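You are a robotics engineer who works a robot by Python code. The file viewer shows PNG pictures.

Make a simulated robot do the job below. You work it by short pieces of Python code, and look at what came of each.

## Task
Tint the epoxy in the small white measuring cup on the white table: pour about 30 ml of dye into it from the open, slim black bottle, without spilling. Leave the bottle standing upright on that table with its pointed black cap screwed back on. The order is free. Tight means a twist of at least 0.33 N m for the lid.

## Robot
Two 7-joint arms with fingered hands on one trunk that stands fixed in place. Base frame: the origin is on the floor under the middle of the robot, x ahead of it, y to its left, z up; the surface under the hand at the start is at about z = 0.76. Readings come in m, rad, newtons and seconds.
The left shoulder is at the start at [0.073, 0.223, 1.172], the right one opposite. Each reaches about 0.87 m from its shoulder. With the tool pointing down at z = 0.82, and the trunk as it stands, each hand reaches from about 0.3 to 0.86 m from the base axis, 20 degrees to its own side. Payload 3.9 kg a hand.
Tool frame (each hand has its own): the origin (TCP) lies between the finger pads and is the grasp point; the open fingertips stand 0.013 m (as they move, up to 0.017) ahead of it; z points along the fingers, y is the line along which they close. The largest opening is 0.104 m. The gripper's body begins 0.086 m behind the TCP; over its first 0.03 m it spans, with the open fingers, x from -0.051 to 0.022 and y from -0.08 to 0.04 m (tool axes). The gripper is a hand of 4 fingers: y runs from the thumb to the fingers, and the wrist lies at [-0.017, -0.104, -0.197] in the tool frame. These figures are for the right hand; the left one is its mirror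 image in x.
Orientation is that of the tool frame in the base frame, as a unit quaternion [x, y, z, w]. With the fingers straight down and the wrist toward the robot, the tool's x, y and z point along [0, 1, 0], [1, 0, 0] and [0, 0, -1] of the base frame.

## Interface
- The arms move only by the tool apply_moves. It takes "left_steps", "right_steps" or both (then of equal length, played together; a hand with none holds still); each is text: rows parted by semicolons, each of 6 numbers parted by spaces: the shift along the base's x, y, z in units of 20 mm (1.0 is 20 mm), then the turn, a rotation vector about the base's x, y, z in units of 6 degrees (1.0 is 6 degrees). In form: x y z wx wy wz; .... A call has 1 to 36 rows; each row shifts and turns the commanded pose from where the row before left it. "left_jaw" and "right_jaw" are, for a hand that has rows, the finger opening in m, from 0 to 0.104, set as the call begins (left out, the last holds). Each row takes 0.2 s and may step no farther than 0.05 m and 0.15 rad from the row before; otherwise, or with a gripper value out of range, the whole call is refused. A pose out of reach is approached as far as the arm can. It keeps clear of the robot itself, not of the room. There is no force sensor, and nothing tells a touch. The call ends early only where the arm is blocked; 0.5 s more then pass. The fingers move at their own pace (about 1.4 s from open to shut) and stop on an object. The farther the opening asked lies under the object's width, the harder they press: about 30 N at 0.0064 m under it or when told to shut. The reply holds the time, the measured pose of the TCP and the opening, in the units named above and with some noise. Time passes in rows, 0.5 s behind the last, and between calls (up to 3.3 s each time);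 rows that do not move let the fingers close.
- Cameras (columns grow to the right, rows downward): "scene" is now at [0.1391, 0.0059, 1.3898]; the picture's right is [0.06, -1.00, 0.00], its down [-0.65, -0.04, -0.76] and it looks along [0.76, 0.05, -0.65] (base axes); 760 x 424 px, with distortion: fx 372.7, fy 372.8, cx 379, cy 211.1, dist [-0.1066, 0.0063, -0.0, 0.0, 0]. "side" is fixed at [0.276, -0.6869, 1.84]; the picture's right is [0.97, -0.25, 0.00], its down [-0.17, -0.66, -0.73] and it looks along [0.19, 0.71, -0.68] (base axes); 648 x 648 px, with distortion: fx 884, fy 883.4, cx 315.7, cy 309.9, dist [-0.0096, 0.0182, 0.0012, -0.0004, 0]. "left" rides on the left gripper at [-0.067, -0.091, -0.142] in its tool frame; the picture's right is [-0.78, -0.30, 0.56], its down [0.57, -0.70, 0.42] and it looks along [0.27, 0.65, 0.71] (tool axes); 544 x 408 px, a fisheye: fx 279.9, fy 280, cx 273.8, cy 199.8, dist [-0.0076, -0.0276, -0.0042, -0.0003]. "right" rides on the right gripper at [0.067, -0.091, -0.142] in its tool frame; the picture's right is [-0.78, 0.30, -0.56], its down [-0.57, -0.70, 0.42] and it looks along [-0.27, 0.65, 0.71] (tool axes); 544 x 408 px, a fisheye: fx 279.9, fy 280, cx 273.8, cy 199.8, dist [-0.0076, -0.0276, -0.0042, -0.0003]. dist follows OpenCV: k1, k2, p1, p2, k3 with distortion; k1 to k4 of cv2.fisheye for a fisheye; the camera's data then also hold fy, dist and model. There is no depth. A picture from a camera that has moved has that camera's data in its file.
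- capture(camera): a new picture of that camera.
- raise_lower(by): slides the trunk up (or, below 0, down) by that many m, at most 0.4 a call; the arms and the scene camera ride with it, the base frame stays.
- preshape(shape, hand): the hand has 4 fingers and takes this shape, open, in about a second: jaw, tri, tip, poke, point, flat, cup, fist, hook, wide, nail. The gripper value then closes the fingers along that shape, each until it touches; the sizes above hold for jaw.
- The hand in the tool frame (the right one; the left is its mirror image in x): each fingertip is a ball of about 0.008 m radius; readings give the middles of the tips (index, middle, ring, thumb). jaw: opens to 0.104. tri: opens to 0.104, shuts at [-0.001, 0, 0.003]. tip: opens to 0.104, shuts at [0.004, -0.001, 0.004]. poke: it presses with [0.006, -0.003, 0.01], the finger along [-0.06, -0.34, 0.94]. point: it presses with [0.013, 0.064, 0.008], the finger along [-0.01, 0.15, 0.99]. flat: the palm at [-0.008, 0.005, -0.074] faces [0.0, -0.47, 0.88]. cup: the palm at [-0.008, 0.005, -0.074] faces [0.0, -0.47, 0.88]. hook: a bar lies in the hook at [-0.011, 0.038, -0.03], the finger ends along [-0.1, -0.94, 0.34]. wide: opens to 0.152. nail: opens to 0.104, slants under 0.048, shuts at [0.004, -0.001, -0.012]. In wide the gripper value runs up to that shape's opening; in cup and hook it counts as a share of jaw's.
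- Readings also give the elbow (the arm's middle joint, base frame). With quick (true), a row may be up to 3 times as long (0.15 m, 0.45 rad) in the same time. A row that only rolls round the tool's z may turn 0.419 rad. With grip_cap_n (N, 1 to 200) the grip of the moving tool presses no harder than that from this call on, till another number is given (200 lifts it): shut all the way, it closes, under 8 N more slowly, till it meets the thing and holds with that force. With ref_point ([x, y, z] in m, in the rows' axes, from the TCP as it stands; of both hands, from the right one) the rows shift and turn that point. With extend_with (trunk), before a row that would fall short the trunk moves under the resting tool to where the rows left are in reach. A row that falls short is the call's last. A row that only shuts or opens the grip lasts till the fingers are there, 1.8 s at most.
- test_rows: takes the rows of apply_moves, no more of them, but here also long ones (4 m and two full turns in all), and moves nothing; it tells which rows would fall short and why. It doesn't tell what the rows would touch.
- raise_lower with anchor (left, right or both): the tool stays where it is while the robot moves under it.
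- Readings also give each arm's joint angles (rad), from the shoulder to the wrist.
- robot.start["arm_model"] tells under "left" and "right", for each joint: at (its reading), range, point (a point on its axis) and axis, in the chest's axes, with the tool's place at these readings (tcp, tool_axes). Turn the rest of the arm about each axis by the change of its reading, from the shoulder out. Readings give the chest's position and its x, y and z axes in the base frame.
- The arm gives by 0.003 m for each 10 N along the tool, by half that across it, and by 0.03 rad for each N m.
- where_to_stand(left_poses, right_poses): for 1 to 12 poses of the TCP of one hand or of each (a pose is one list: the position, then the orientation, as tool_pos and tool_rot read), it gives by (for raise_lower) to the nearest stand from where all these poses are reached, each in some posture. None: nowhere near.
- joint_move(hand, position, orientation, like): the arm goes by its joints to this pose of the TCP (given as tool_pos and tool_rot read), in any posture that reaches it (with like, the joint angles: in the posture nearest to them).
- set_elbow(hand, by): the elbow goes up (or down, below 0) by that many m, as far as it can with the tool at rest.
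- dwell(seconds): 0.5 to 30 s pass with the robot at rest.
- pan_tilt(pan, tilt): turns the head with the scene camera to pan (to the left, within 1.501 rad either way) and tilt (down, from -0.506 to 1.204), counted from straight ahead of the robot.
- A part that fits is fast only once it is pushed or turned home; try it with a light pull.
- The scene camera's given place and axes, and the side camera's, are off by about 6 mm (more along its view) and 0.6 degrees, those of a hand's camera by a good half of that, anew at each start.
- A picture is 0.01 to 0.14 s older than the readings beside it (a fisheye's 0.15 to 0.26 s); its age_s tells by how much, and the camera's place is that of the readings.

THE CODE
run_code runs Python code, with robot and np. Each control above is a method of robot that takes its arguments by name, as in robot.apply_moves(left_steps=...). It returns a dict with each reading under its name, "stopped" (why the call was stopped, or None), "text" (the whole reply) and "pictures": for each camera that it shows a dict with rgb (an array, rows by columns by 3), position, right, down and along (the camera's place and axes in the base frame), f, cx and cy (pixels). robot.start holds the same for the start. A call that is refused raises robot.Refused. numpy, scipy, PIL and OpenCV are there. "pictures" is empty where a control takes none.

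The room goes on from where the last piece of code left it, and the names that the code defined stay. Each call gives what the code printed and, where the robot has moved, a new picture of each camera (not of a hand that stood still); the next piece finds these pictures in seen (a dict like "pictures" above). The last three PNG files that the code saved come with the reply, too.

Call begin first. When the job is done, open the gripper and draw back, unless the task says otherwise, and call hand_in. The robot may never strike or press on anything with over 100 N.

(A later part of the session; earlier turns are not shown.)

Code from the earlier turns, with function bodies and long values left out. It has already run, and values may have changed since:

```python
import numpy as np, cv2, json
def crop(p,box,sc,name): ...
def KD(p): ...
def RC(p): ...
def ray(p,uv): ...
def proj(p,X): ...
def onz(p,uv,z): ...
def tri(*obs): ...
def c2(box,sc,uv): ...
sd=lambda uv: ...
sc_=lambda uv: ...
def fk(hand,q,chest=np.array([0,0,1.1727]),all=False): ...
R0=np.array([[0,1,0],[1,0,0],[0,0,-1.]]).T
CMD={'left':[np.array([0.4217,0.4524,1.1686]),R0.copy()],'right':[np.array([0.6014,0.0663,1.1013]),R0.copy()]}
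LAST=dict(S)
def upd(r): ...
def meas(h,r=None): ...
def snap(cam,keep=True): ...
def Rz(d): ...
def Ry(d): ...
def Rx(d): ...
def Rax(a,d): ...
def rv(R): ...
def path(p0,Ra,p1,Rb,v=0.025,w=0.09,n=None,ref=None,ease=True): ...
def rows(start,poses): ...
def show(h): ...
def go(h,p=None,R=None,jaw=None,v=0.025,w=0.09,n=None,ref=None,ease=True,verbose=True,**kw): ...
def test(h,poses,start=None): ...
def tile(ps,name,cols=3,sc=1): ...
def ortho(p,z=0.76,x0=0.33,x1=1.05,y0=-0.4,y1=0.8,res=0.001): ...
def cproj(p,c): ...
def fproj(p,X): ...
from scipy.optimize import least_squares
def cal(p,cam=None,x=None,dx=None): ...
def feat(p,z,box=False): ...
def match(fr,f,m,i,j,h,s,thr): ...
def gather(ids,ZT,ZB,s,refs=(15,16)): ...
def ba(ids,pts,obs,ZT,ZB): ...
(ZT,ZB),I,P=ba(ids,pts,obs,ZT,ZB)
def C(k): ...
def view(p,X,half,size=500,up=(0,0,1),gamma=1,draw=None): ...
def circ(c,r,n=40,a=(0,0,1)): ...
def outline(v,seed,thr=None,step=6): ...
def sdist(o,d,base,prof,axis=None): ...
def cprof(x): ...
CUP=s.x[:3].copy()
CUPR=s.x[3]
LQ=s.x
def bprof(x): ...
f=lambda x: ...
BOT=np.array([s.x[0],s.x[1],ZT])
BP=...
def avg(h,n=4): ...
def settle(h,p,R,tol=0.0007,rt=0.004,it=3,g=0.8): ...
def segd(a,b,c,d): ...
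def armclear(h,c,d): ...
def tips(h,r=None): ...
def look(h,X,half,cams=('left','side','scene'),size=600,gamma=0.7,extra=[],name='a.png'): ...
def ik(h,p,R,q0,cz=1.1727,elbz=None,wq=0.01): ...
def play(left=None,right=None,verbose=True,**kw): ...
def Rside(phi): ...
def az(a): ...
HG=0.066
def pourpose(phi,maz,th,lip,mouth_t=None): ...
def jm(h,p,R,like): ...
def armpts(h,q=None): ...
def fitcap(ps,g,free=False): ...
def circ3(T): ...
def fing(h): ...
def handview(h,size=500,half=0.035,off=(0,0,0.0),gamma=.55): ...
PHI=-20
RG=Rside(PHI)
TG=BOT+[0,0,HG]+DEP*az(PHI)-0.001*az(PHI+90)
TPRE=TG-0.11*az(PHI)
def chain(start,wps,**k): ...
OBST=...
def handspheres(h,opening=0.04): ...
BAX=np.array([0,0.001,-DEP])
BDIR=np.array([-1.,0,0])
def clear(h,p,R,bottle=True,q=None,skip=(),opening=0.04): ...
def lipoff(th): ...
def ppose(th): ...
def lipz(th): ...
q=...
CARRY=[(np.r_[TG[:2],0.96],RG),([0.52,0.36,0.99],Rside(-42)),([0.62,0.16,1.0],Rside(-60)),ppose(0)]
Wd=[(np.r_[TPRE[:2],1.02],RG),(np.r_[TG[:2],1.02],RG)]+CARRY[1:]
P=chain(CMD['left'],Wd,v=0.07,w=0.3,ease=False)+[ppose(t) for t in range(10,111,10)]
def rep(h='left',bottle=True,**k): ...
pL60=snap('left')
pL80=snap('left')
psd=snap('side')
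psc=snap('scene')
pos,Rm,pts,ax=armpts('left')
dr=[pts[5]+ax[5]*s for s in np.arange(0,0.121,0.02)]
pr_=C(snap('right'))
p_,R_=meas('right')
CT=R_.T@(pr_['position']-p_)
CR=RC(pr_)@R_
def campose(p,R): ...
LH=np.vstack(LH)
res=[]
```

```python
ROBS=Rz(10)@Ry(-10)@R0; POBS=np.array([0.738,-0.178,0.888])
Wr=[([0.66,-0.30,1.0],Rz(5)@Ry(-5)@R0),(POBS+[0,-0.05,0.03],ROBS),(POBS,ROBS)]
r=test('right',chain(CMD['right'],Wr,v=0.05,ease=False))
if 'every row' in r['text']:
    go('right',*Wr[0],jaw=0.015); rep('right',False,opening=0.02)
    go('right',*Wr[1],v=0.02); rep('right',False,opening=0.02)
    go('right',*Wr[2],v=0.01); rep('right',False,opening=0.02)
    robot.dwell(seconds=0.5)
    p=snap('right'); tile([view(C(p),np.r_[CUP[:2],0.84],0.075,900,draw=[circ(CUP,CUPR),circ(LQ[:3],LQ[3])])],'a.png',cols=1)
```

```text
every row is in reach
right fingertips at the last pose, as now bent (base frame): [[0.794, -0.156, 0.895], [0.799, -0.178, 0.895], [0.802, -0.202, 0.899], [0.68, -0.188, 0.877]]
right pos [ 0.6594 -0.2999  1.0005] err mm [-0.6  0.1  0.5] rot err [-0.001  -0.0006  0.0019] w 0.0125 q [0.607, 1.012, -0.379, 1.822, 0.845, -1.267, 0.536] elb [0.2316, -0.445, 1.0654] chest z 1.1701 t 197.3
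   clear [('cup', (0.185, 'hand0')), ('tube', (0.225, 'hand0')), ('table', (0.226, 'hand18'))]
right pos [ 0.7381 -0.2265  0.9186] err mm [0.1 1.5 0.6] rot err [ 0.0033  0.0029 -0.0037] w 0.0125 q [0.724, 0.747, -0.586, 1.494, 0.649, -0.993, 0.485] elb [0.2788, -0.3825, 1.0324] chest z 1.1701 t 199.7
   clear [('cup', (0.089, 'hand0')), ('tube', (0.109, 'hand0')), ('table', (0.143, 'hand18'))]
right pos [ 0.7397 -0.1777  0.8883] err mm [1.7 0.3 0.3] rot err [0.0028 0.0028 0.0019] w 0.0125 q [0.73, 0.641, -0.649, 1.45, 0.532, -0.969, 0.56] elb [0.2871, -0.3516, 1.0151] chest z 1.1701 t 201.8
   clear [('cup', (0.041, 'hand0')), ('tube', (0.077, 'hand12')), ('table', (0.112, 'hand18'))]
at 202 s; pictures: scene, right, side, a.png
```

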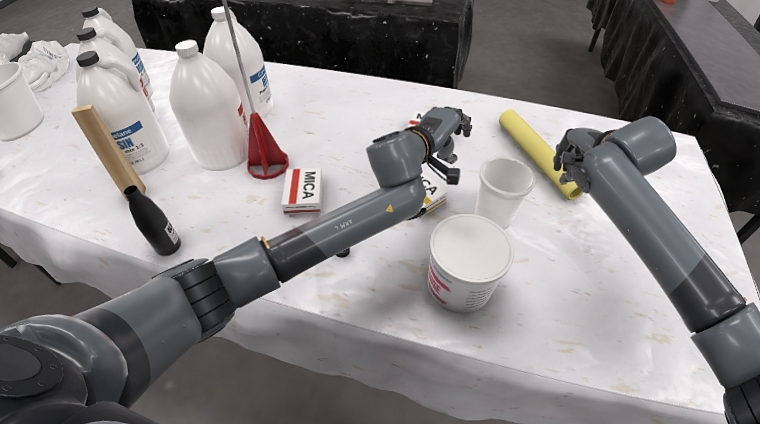

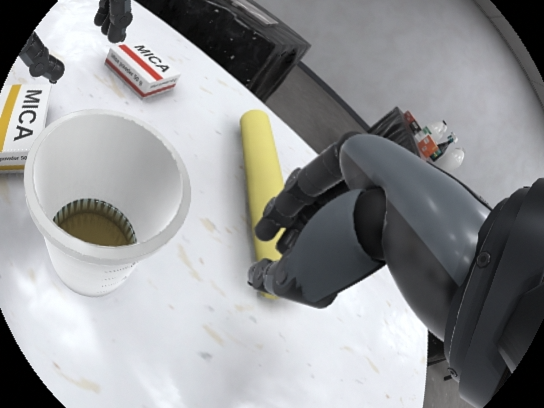

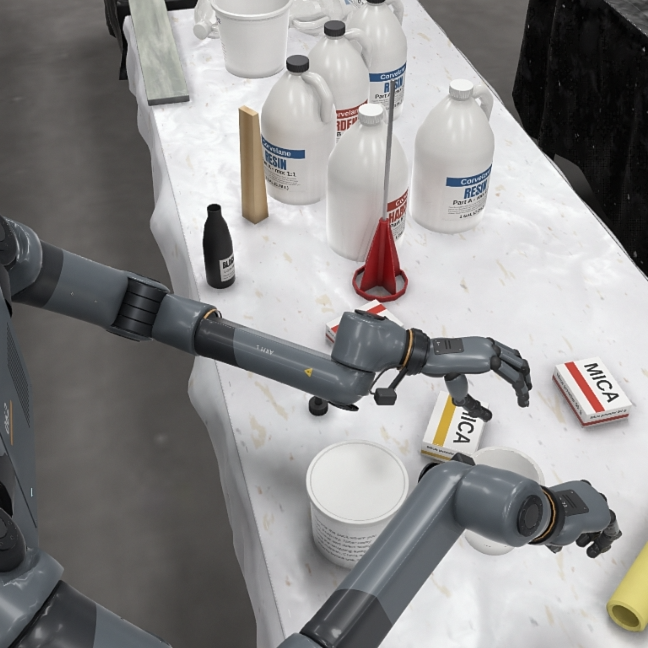

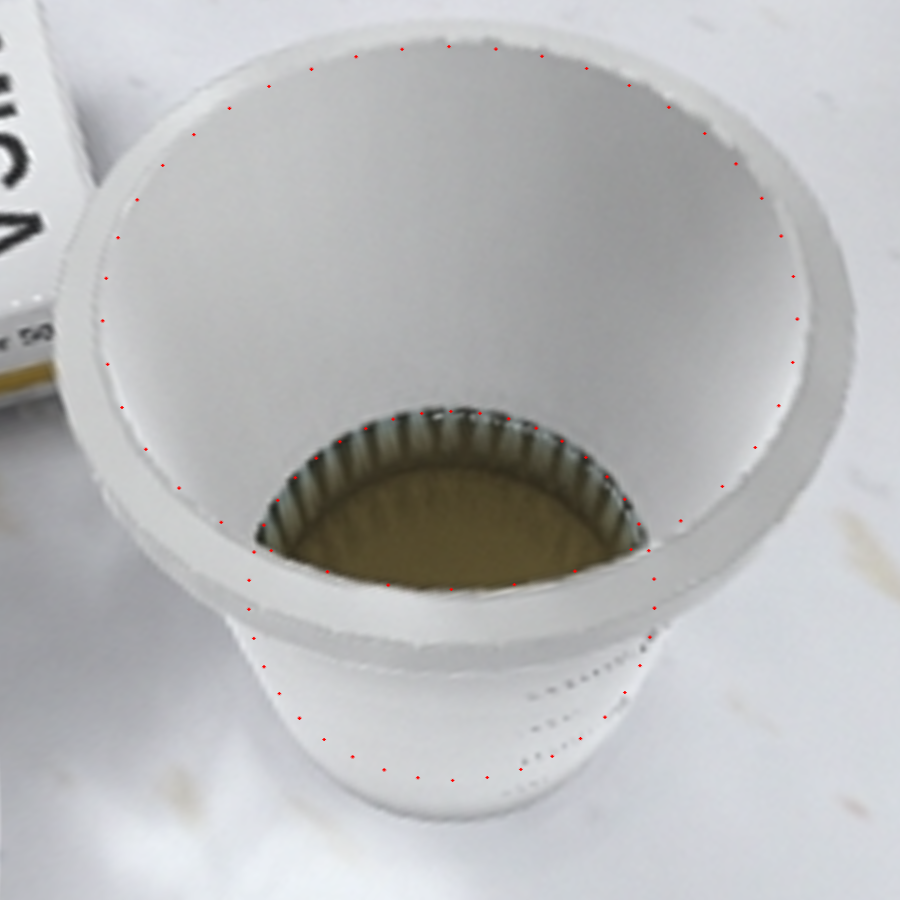

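```python
from scipy.ndimage import map_coordinates, gaussian_filter1d
def samp(p,X,ch=None):
    uv=fproj(p,X); g=p['rgb'].astype(np.float32); g=g.mean(2) if ch is None else g[...,ch]
    return map_coordinates(g,[uv[...,1],uv[...,0]],order=1)
def visible(p,X,m=0.004):
    o=p['position']; t=(CUP[2]-o[2])/(X[...,2]-o[2]); Q=o+(X-o)*t[...,None]
    return np.hypot(Q[...,0]-CUP[0],Q[...,1]-CUP[1])<CUPR-m
def edgepts(p,z,r,cen,span=0.004,ch=2,m=0.004):
    "sub-pixel liquid edge points, searched radially in the plane z"
    out=[]; rr=np.linspace(r-span,r+span,81)
    for a in np.arange(0,360,2.):
        X=np.r_[cen,z]+rr[:,None]*az(a)
        if not visible(p,X[[25,-1]],m).all(): continue
        g=samp(p,X,ch); hi=np.median(g[-12:]); lo=g[:55].min()
        if hi-lo<40: continue
        k=np.where(g<(hi+lo)/2)[0][-1]
        if k>=80: continue
        s=((hi+lo)/2-g[k])/(g[k+1]-g[k]); out.append((a,X[k]+(X[k+1]-X[k])*s,lo,hi))
    return out
REFR=[snap('right') for i in range(4)]
obsv=[C(k) for k in (15,5,6,7,8)]+[C(p) for p in REFR[:2]]
E=[]
for p in obsv:
    e=edgepts(p,LQ[2],LQ[3],LQ[:2],span=0.005); lo=np.array([t[2] for t in e]); e=[t for t in e if t[2]<=np.percentile(lo,50)]
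    E.append((p,fproj(p,np.array([t[1] for t in e]))))
def f(x): return np.concatenate([(np.hypot(*(onz(p,uv,x[2])[:,:2]-x[:2]).T)-x[3]) for p,uv in E])*1000
s=least_squares(f,LQ,loss='cauchy',f_scale=0.4); print('liquid',s.x,np.std(s.fun),[len(u) for p,u in E],[round(float(np.median(np.hypot(*(onz(p,uv,s.x[2])[:,:2]-s.x[:2]).T)-s.x[3]))*1000,2) for p,uv in E])
LQ2=s.x
tile([view(C(p),np.r_[CUP[:2],0.825],0.08,800) for p in (pL60,pL80)],'a.png',cols=2)
```

```text
liquid [ 0.7008 -0.0707  0.7927  0.0398] 0.6180967078292009 [18, 31, 28, 44, 38, 34, 34] [-0.51, -0.19, -0.17, 0.1, -0.0, 0.32, 0.31]
at 202 s; pictures: a.png
```

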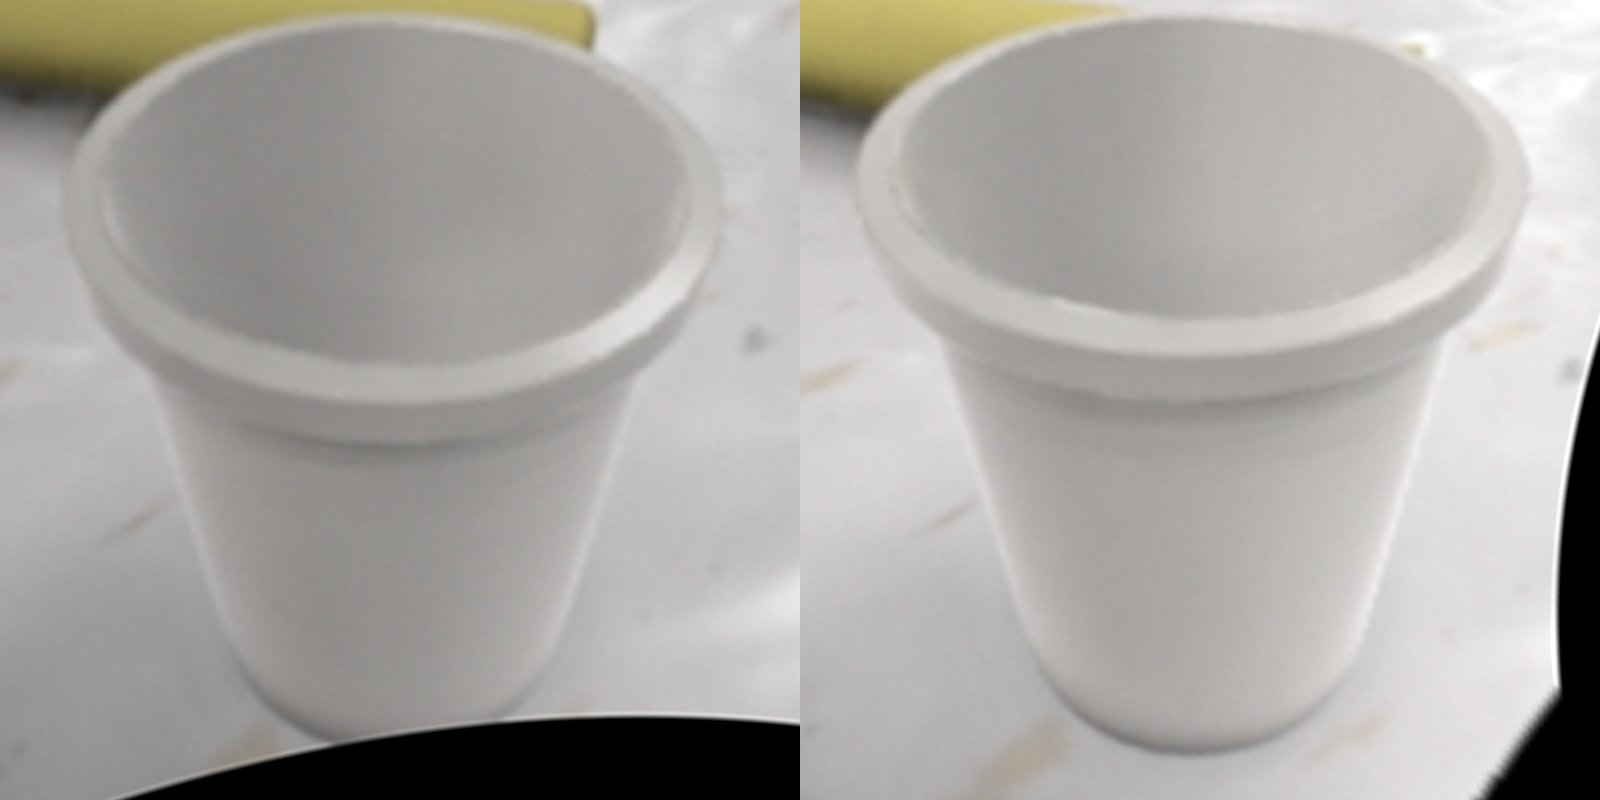

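```python
v=view(C(pL80),np.r_[CUP[:2],0.825],0.08,800)
u=np.array([(945,345),(990,520),(1035,655),(1443,345),(1400,520),(1358,655),(1195,752),(1100,728),(1290,728)],float)-[800,0]
s=least_squares(lambda x:sdist(v['position'],ray(v,u),np.array([x[0],x[1],ZT]),[(0,x[2]),(0.11,x[3])])*1000,[0.701,-0.071,0.037,0.047],x_scale=.01,diff_step=1e-4); print(s.x,s.fun,'slope',(s.x[3]-s.x[2])/.11,'outer r at liquid',s.x[2]+(s.x[3]-s.x[2])/.11*0.034)
# bottle volume against tilt
def bvol(th,wall=0.001,head=0):
    hs=np.linspace(0.002,0.1675,600); r=np.interp(hs,*np.array(BP).T)-wall; rl=r[-1]; t=np.radians(th)
    # liquid where u*sin(t) - (h-H)*cos(t) >= rl*sin(t) - head ; u toward the lip
    c=(rl*np.sin(t)-head+(hs-0.1675)*np.cos(t))/np.sin(t); k=np.clip(c/r,-1,1)
    return float(np.trapezoid(r*r*(np.arccos(k)-k*np.sqrt(1-k*k)),hs)*1e6)
print([(t,round(bvol(t))) for t in (20,40,50,60,65,70,72,74,76,78,80,82,84,86,88,90,92,94,96,100)])
```

```text
[ 0.7028 -0.0713  0.0414  0.0475] [-0.2225  0.669  -0.5088 -0.3919  0.5769 -0.1862  0.1062  0.0321 -0.068 ] slope 0.055864874787841766 outer r at liquid 0.043252374860524245
[(20, 252), (40, 250), (50, 248), (60, 243), (65, 237), (70, 226), (72, 219), (74, 210), (76, 198), (78, 183), (80, 163), (82, 141), (84, 119), (86, 96), (88, 74), (90, 53), (92, 33), (94, 17), (96, 7), (100, 0)]
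at 202 s; pictures: none, as the robot has not moved
```

```python
Z0,RL0,SL=LQ2[2],LQ2[3],0.07; CEN=LQ2[:2].copy()
# reference camera: mean pose of the four pictures
REF=C(REFR[0]); REF['position']=np.mean([C(p)['position'] for p in REFR],0)
u_,_,vt=np.linalg.svd(np.mean([RC(C(p)) for p in REFR],0)); REF['right'],REF['down'],REF['along']=u_@vt
REF['rgb']=np.mean([p['rgb'] for p in REFR],0).astype(np.uint8)
def register(p,ref=None,ret=False):
    "pose of picture p from table specks and the cup's near rim, relative to the reference picture"
    ref=ref or REF; q=C(p)
    G=lambda im:(lambda g:cv2.GaussianBlur(g,(0,0),0.8)-cv2.GaussianBlur(g,(0,0),4))(np.log(im[...,2].astype(np.float32)+20))
    a,b=G(ref['rgb']),G(p['rgb']); X=[];U=[]
    for (uv,z) in PATCH:
        X3=onz(ref,uv,z); g=np.round(fproj(q,X3)).astype(int); h=11; s=5; i,j=int(uv[1]),int(uv[0])
        c=cv2.matchTemplate(b[g[1]-h-s:g[1]+h+s+1,g[0]-h-s:g[0]+h+s+1],a[i-h:i+h+1,j-h:j+h+1],cv2.TM_CCOEFF_NORMED)
        m,n=np.unravel_index(np.argmax(c),c.shape)
        if c[m,n]<0.8 or min(m,n)==0 or max(m,n)==2*s: continue
        dm=.5*(c[m-1,n]-c[m+1,n])/(c[m-1,n]-2*c[m,n]+c[m+1,n]); dn=.5*(c[m,n-1]-c[m,n+1])/(c[m,n-1]-2*c[m,n]+c[m,n+1])
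        X.append(X3);U.append([g[0]+n-s+dn,g[1]+m-s+dm])
    X=np.array(X);U=np.array(U)
    s=least_squares(lambda x:np.r_[((fproj(cal(p,dx=x),X)-U)/0.1).ravel(),x/np.array([.0004]*3+[.0012]*3)],np.zeros(6),loss='soft_l1',x_scale=1e-3)
    q=cal(p,dx=s.x); q['nreg']=len(X); q['res']=float(np.median(np.abs(s.fun[:-6]))*.1); return q
g=np.log(REF['rgb'][...,2].astype(np.float32)+20); g=cv2.GaussianBlur(g,(0,0),0.8)-cv2.GaussianBlur(g,(0,0),4)
mask=np.zeros(g.shape,np.uint8); cv2.fillPoly(mask,[np.array([(45,310),(150,305),(210,220),(205,130),(222,120),(228,300),(300,335),(380,330),(390,385),(70,385)])],1)
ev=cv2.cornerMinEigenVal(g,11)*mask; PATCH=[]
for n in range(14):
    i,j=np.unravel_index(np.argmax(ev),ev.shape); ev[max(0,i-18):i+19,max(0,j-18):j+19]=0; PATCH.append(((float(j),float(i)),ZT))
PATCH+=[((152.,58.),ZB),((138.,54.),ZB),((165.,70.),ZB)]
def level(q,span=38,ch=2,detail=False):
    d=CEN-q['position'][:2]; a0=np.degrees(np.arctan2(d[1],d[0])); zs=np.linspace(Z0-0.007,Z0+0.022,146); out=[]
    for a in np.arange(a0-span,a0+span+.1,1.):
        X=np.r_[CEN,0]+(RL0+SL*(zs-Z0))[:,None]*az(a)+zs[:,None]*[0,0,1]
        g=samp(q,X,ch); hi=np.median(g[-25:]); lo=g.min()
        if hi-lo<40 or g[-30:].min()<0.75*hi: continue
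        k=np.where(g<hi*0.62)[0]
        if len(k)==0: continue
        k=k[-1]; lo=g[max(0,k-14):k+1].min(); t=(hi+lo)/2; k=np.where(g<t)[0][-1]
        out.append((a,zs[k]+(zs[1]-zs[0])*(t-g[k])/(g[k+1]-g[k]),lo,hi))
    o=np.array(out)
    if detail: return o
    if len(o)<10: return np.nan
    s=o[o[:,2]<=np.percentile(o[:,2],60)]
    return float(np.median(s[:,1]))
ZREF=level(REF); print(ZREF,[round((level(register(p))-ZREF)*1000,2) for p in REFR])
def ml(z,z0=None): z0=z0 or ZREF; return np.pi*(RL0+SL*(z-z0)/2)**2*(z-z0)*1e6
play(left=[ppose(t) for t in np.linspace(80,0,21)[1:]]); 
def chk():
    p=snap('right'); q=register(p); z=level(q); print('t',LAST['clock'],'level mm',round((z-ZREF)*1000,2),'ml',round(ml(z),1),'raw',round(ml(level(C(p))),1),q['nreg'],round(q['res'],2)); return q
chk()
for w_ in (CARRY[2],CARRY[1],(np.r_[TG[:2],1.02],RG),(np.r_[TPRE[:2],1.02],RG)): go('left',*w_)
chk()
go('left',np.r_[TPRE[:2],0.90],RG,v=0.02,jaw=0.104); rep('left',False,opening=0.104)
go('left',TPRE,RG,v=0.012); rep('left',False,opening=0.104); q=chk()
```

```text
0.7935170181483661 [0.03, 0.0, -0.02, 0.01]
left pos [ 0.7249 -0.0319  0.9976] err mm [ 0.4  0.4 -0.9] rot err [-0.0053  0.0072  0.0026] w 0.0389 q [0.483, 0.138, -0.421, 1.47, 0.394, -0.257, 1.524] elb [0.2362, 0.2374, 0.9291] chest z 1.1701 t 206.8
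t 206.8 level mm 0.26 ml 1.3 raw 2.1 17 0.03
left pos [0.6198 0.1592 1.0007] err mm [-0.2 -0.8  0.7] rot err [-0.0012  0.0007  0.0035] w 0.0389 q [-0.009, 0.454, -0.246, 2.025, 0.394, -0.293, 1.634] elb [0.0944, 0.3433, 0.9076] chest z 1.1699 t 210.1
left pos [0.5196 0.362  0.9903] err mm [-0.4  2.   0.3] rot err [-0.0029  0.0042 -0.0004] w 0.0389 q [-0.48, 0.557, 0.12, 2.204, 0.492, -0.14, 1.67] elb [-0.0427, 0.3719, 0.9464] chest z 1.1699 t 213.2
left pos [0.4484 0.5535 1.0187] err mm [ 0.6  0.7 -1.3] rot err [-0.0044 -0.0007 -0.0019] w 0.0389 q [-0.602, 0.49, 0.487, 2.138, 0.459, -0.159, 1.817] elb [-0.0776, 0.3624, 0.9586] chest z 1.1702 t 216.2
left pos [0.3462 0.591  1.0209] err mm [1.8 0.6 0.9] rot err [-0.003  -0.0009 -0.0005] w 0.0389 q [-1.011, 0.604, 0.583, 2.147, 0.625, 0.161, 1.902] elb [-0.1626, 0.3643, 1.0526] chest z 1.1702 t 218.1
t 218.1 level mm -0.57 ml -2.8 raw -1.0 17 0.04
left pos [0.3451 0.5911 0.8997] err mm [ 0.7  0.7 -0.3] rot err [-0.0033 -0.0023 -0.0008] w 0.1027 q [-0.873, 0.592, 0.337, 1.868, 0.595, 0.387, 1.777] elb [-0.137, 0.3691, 1.0157] chest z 1.1702 t 220.3
   clear [('table', (0.093, 'hand13')), ('stick', (0.129, 'hand12')), ('jug', (0.261, 'hand12'))]
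left pos [0.3457 0.5917 0.8261] err mm [1.3 1.3 1.1] rot err [-0.0033 -0.0023 -0.0008] w 0.1027 q [-0.749, 0.602, 0.192, 1.625, 0.586, 0.548, 1.742] elb [-0.1088, 0.3732, 0.9914] chest z 1.1702 t 222.5
   clear [('table', (0.02, 'hand13')), ('stick', (0.128, 'hand12')), ('jug', (0.26, 'hand12'))]
t 222.5 level mm -0.36 ml -1.8 raw -0.2 17 0.06
at 223 s; pictures: scene, left, side
```

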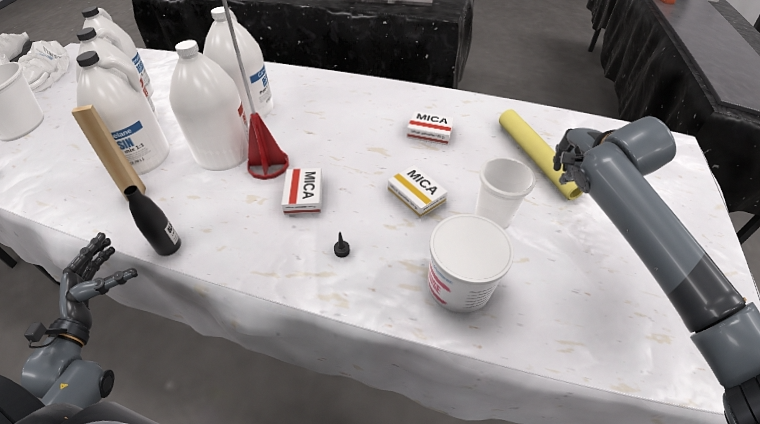

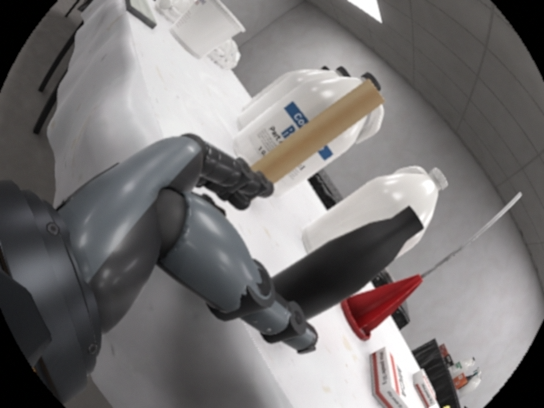

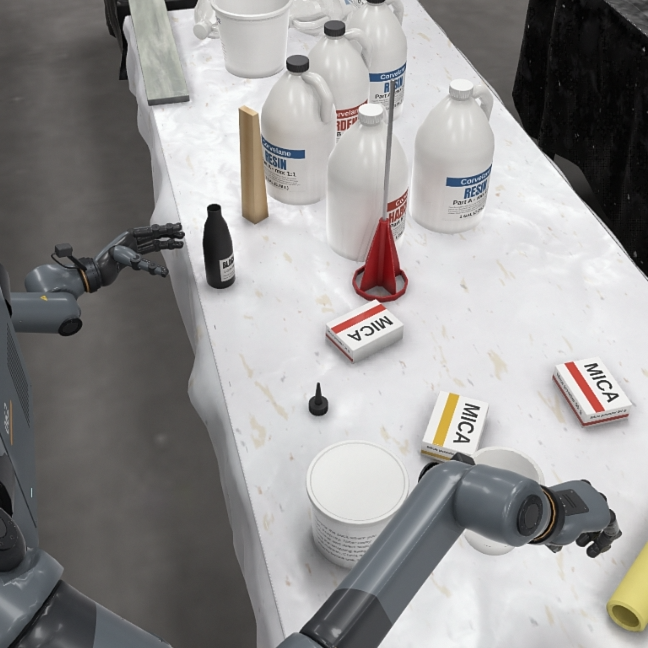

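```python
def bdraw(base,axis=(0,0,1),hs=None):
    axis=np.array(axis,float); return [circ(base+axis*h,r,24,axis) for h,r in BP]
pl=snap('left')
v1=view(C(pl),BOT+[0,0,0.09],0.1,800,gamma=.7,draw=bdraw(BOT))
go('left',TG-0.045*az(PHI),RG,v=0.01); rep('left',False,opening=0.104)
settle('left',TG-0.045*az(PHI),RG,tol=0.001,rt=0.006,it=2)
pl=snap('left'); psc=snap('scene'); psd=snap('side')
tile([v1,view(C(pl),BOT+[0,0,0.09],0.1,800,gamma=.7,draw=bdraw(BOT))],'a.png',cols=2)
tile([view(C(p),BOT+[0,0,0.07],0.12,700,gamma=.7,draw=[tips('left')]) for p in (psd,psc)],'b.png',cols=2)
```

```text
left pos [0.4064 0.5699 0.8245] err mm [ 0.9  1.7 -0.5] rot err [-0.0033 -0.0023 -0.0008] w 0.1027 q [-0.609, 0.536, 0.188, 1.644, 0.585, 0.41, 1.646] elb [-0.078, 0.3651, 0.96] chest z 1.1702 t 224.8
   clear [('table', (0.016, 'hand15')), ('stick', (0.088, 'hand13')), ('jug', (0.198, 'hand12'))]
left settled err mm [-1.1 -0.4  1.3] rot [ 0.0028 -0.0005 -0.0008]
at 226 s; pictures: scene, left, side, a.png, b.png
```

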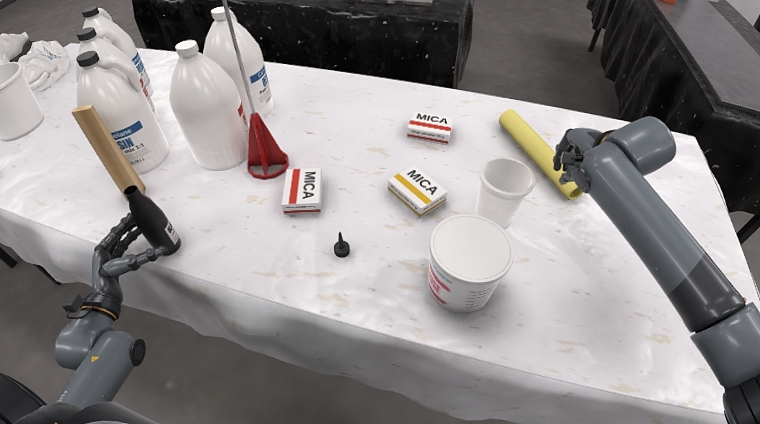

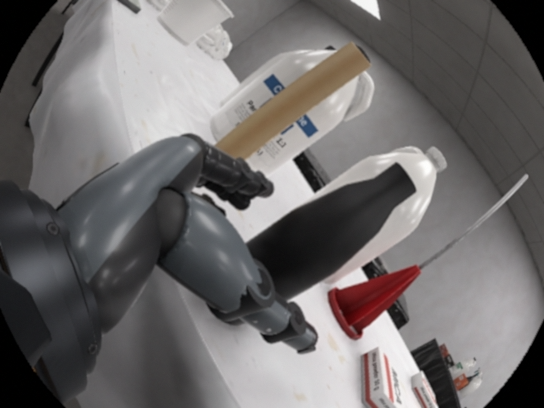

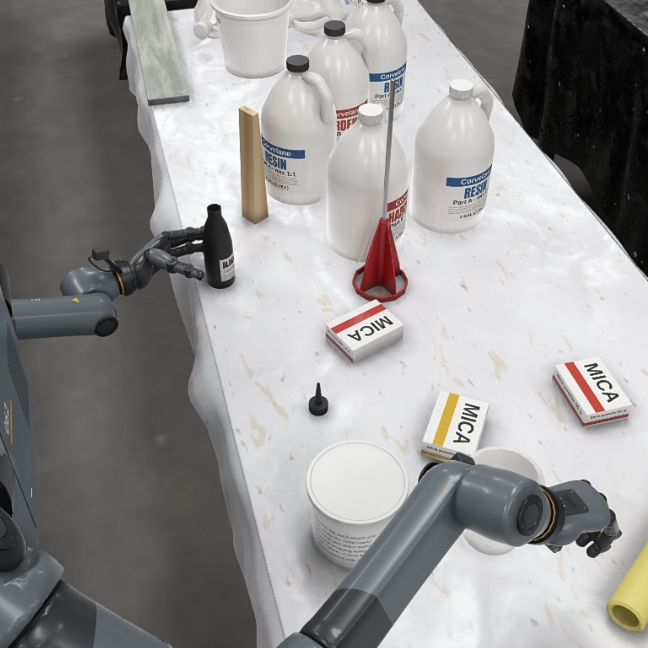

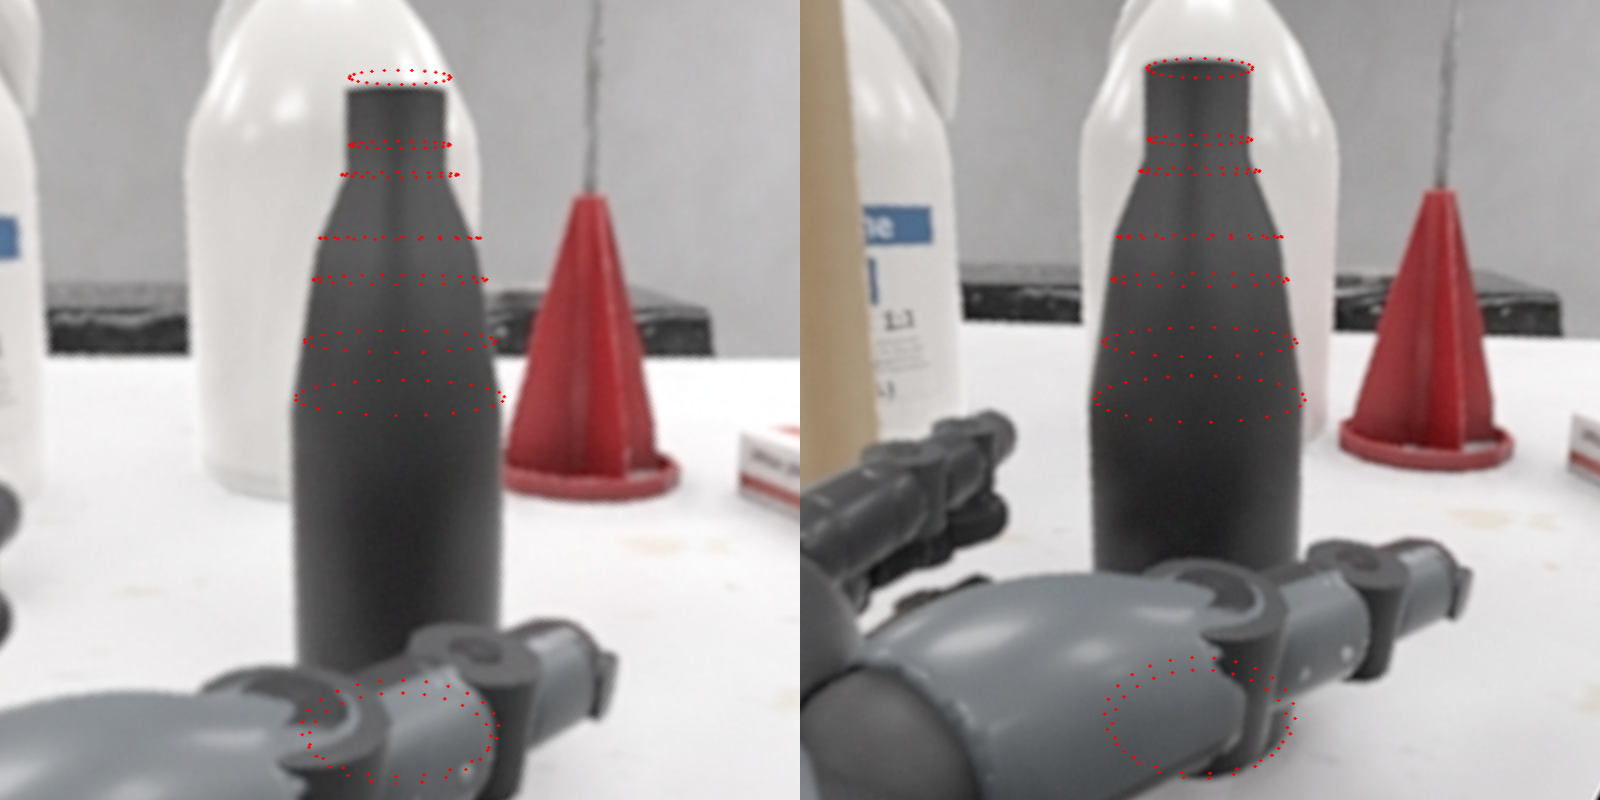

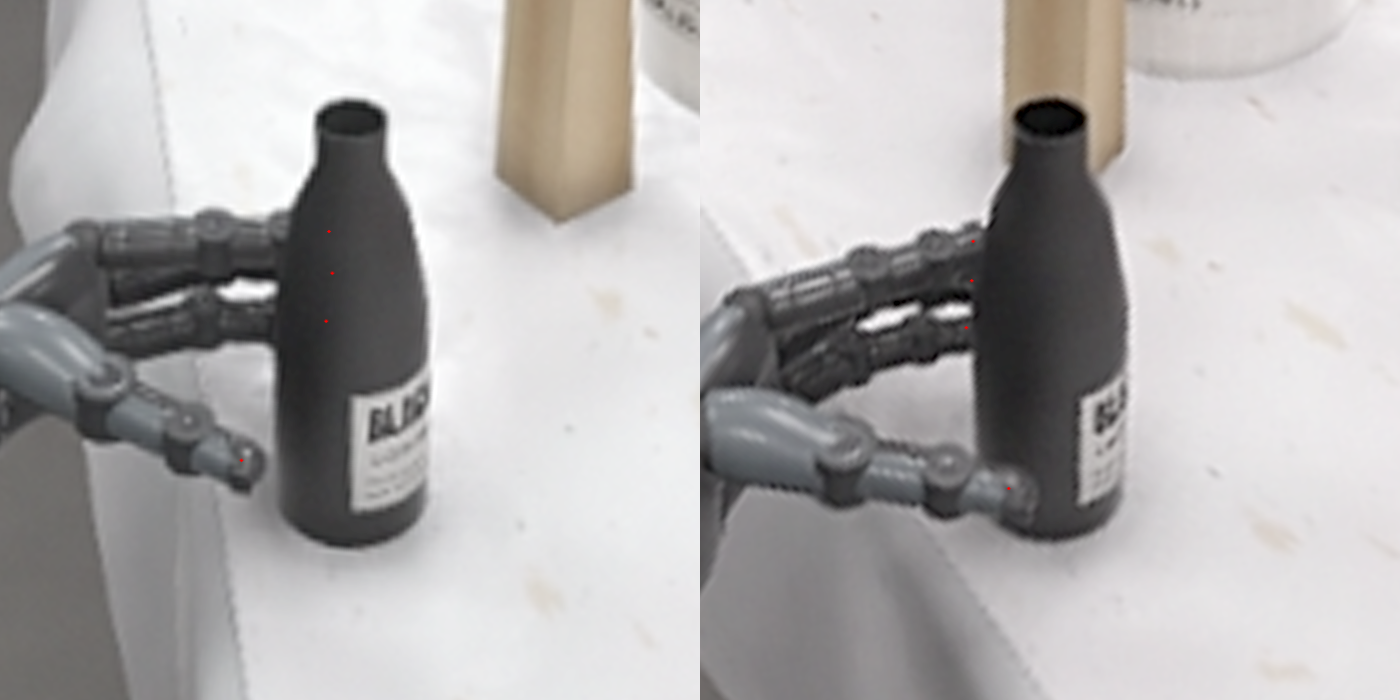

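```python
BP=[(0,0.024),(0.003,0.026),(0.089,0.026),(0.105,0.0238),(0.12,0.0213),(0.131,0.0193),(0.14,0.0152),(0.148,0.0117),(0.1675,0.0117)]
go('left',TG,RG,v=0.007)
settle('left',TG,RG,tol=0.0009,rt=0.006,it=2)
ims=[]
def f4(h):
    print(LAST['clock'],'w',LAST[h+'_width'],LAST[h+'_fingertips'])
for w in (0.07,0.052,0.046,0.042):
    go('left',jaw=w,n=4,verbose=False,grip_cap_n=200); upd(robot.dwell(seconds=0.5)); f4('left')
    if w<0.06:
        p=snap('left'); ims.append(view(C(p),BOT+[0,0,0.1],0.09,600,gamma=.7,draw=bdraw(BOT)))
show('left'); tile(ims,'a.png')
psc=snap('scene'); psd=snap('side')
tile([view(C(p),BOT+[0,0,0.07],0.11,700,gamma=.7,draw=[tips('left'),circ(BOT+[0,0,.1675],.0117)]) for p in (psd,psc)],'b.png',cols=2)
```

```text
left pos [0.4477 0.5536 0.8253] err mm [-0.1  0.8  0.3] rot err [-0.0033 -0.0023 -0.0008] w 0.1027 q [-0.506, 0.483, 0.19, 1.642, 0.578, 0.323, 1.58] elb [-0.0493, 0.3564, 0.9374] chest z 1.1702 t 228.4
left settled err mm [-0.1  0.8  0.3] rot [-0.0033 -0.0023 -0.0008]
230.7 w 0.0707 [[-0.0106, 0.0422, 0.0043], [0.0115, 0.042, 0.0037], [0.0325, 0.0428, 0.0003], [-0.0001, -0.0426, 0.0025]]
232.8 w 0.052 [[-0.0104, 0.0331, 0.004], [0.0114, 0.0338, 0.0046], [0.0312, 0.0334, 0.0011], [-0.0002, -0.0345, 0.0031]]
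234.5 w 0.0458 [[-0.0104, 0.0301, 0.0043], [0.0112, 0.0306, 0.0045], [0.0326, 0.0312, 0.0016], [-0.0003, -0.0321, 0.003]]
236.2 w 0.0423 [[-0.0099, 0.0284, 0.0043], [0.0115, 0.0292, 0.0039], [0.0316, 0.0284, 0.0011], [-0.0006, -0.0295, 0.003]]
left pos [0.4478 0.5536 0.8251] err mm [0.  0.8 0.1] rot err [-0.0033 -0.0023 -0.0008] w 0.0423 q [-0.506, 0.483, 0.19, 1.641, 0.578, 0.323, 1.58] elb [-0.0507, 0.3563, 0.9417] chest z 1.1702 t 236.2
at 236 s; pictures: scene, left, side, a.png, b.png
```

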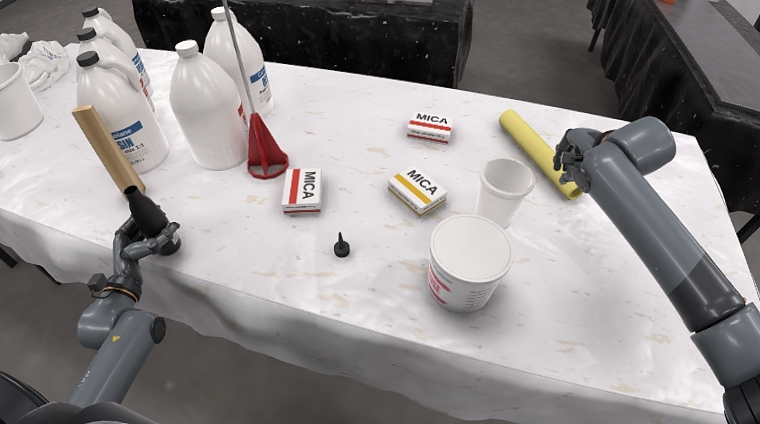

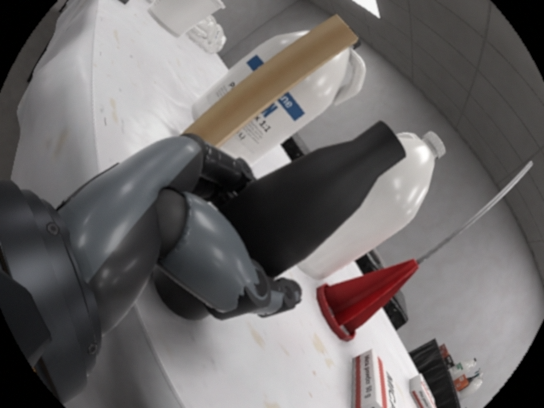

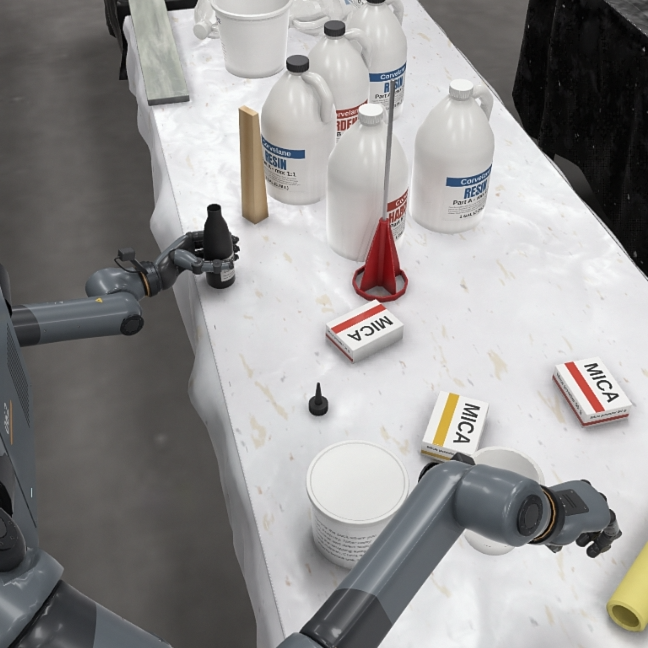

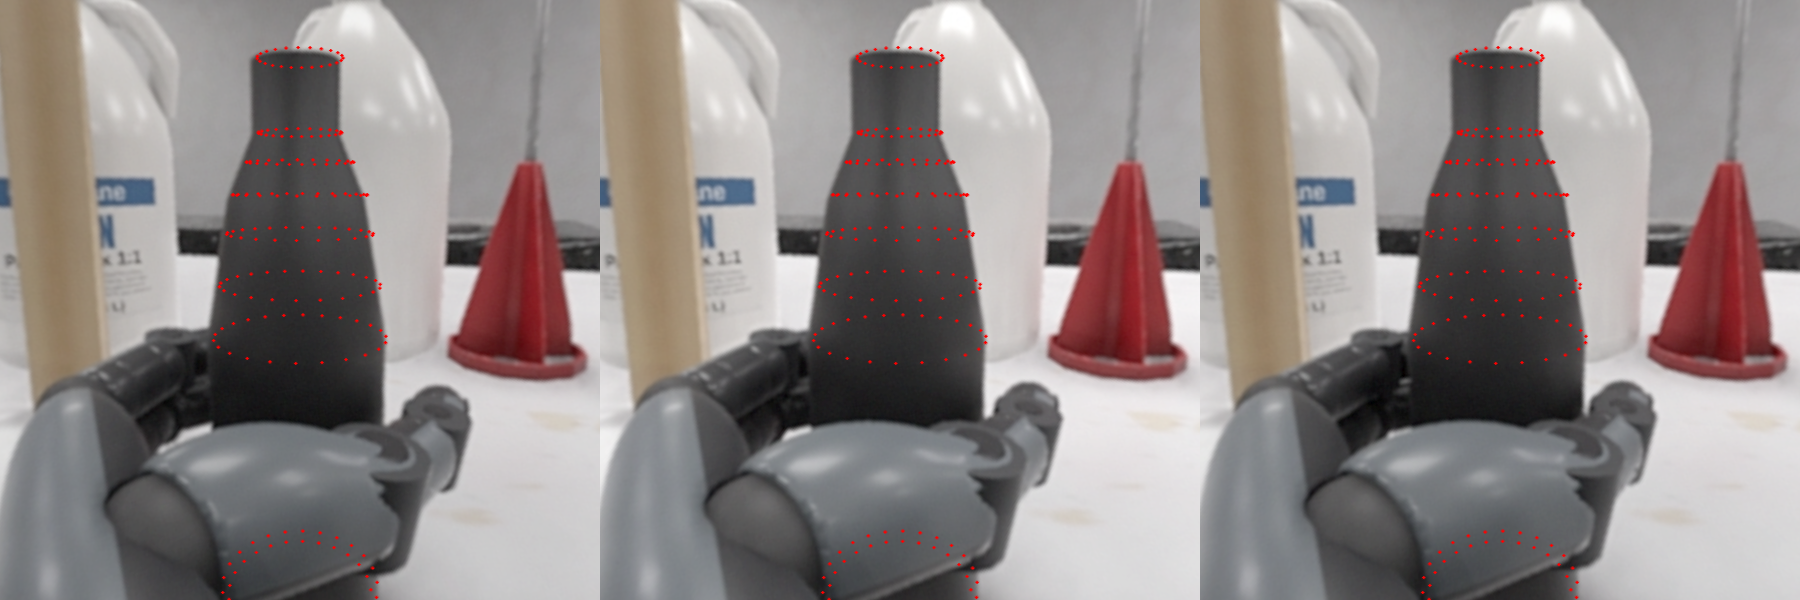

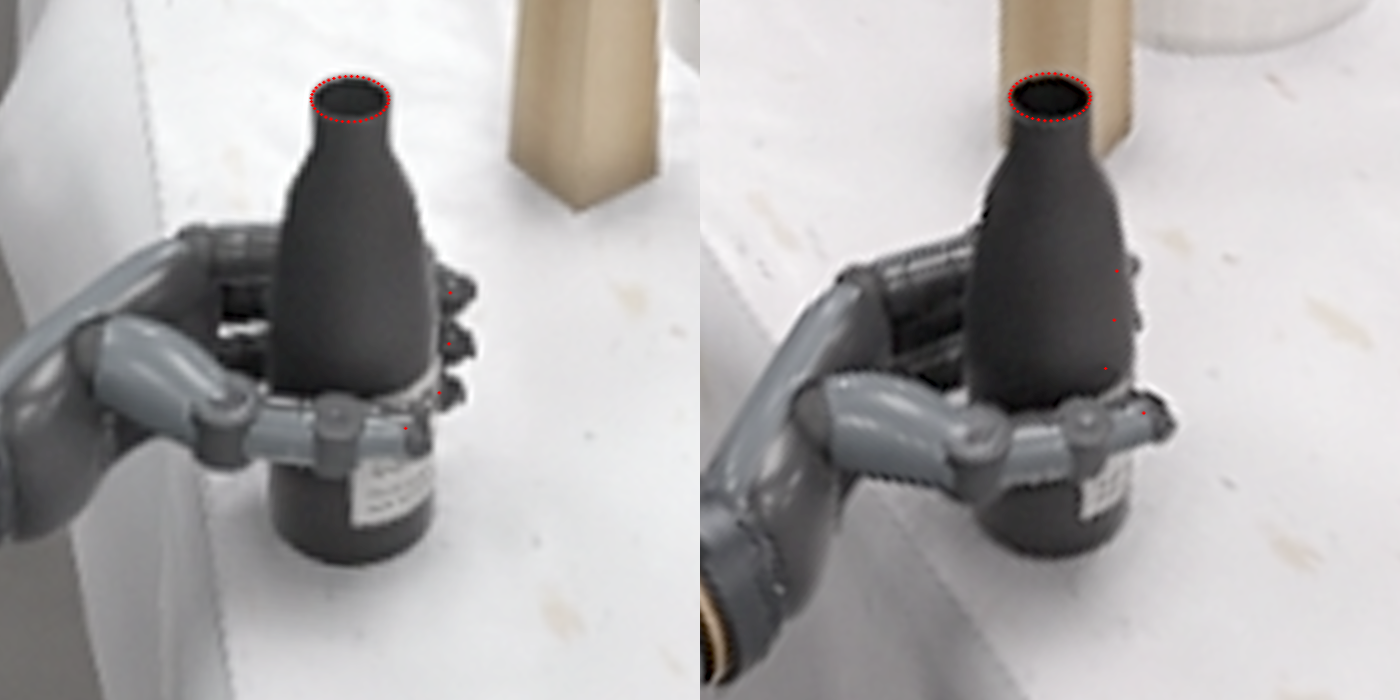

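```python
LB0=snap('left'); ims=[]
for w in (0.038,0.034,0.030):
    go('left',jaw=w,n=4,verbose=False); upd(robot.dwell(seconds=0.6)); f4('left')
    p=snap('left'); ims.append(view(C(p),BOT+[0,0,0.1],0.09,600,gamma=.7,draw=bdraw(BOT)))
show('left'); tile(ims,'a.png')
psc=snap('scene'); psd=snap('side')
tile([view(C(p),BOT+[0,0,0.07],0.11,700,gamma=.7,draw=[tips('left'),circ(BOT+[0,0,.1675],.0117),circ(BOT,.025)]) for p in (psd,psc)],'b.png',cols=2)
```

```text
238.3 w 0.0384 [[-0.0088, 0.0276, 0.0032], [0.0107, 0.0271, 0.0038], [0.0326, 0.0275, 0.0], [0.0002, -0.0278, 0.0022]]
240.4 w 0.0339 [[-0.0095, 0.0246, 0.0028], [0.0106, 0.0236, 0.003], [0.0326, 0.0238, 0.0008], [0.001, -0.022, 0.0025]]
242.3 w 0.0326 [[-0.0095, 0.0246, 0.0028], [0.0104, 0.0219, 0.0034], [0.0326, 0.0238, 0.0008], [0.0003, -0.0217, 0.0026]]
left pos [0.4479 0.5536 0.8252] err mm [0.1 0.8 0.2] rot err [-0.0049 -0.0034 -0.0019] w 0.0326 q [-0.504, 0.485, 0.19, 1.641, 0.578, 0.325, 1.581] elb [-0.053, 0.3562, 0.9376] chest z 1.1702 t 242.3
at 242 s; pictures: scene, left, side, a.png, b.png
```

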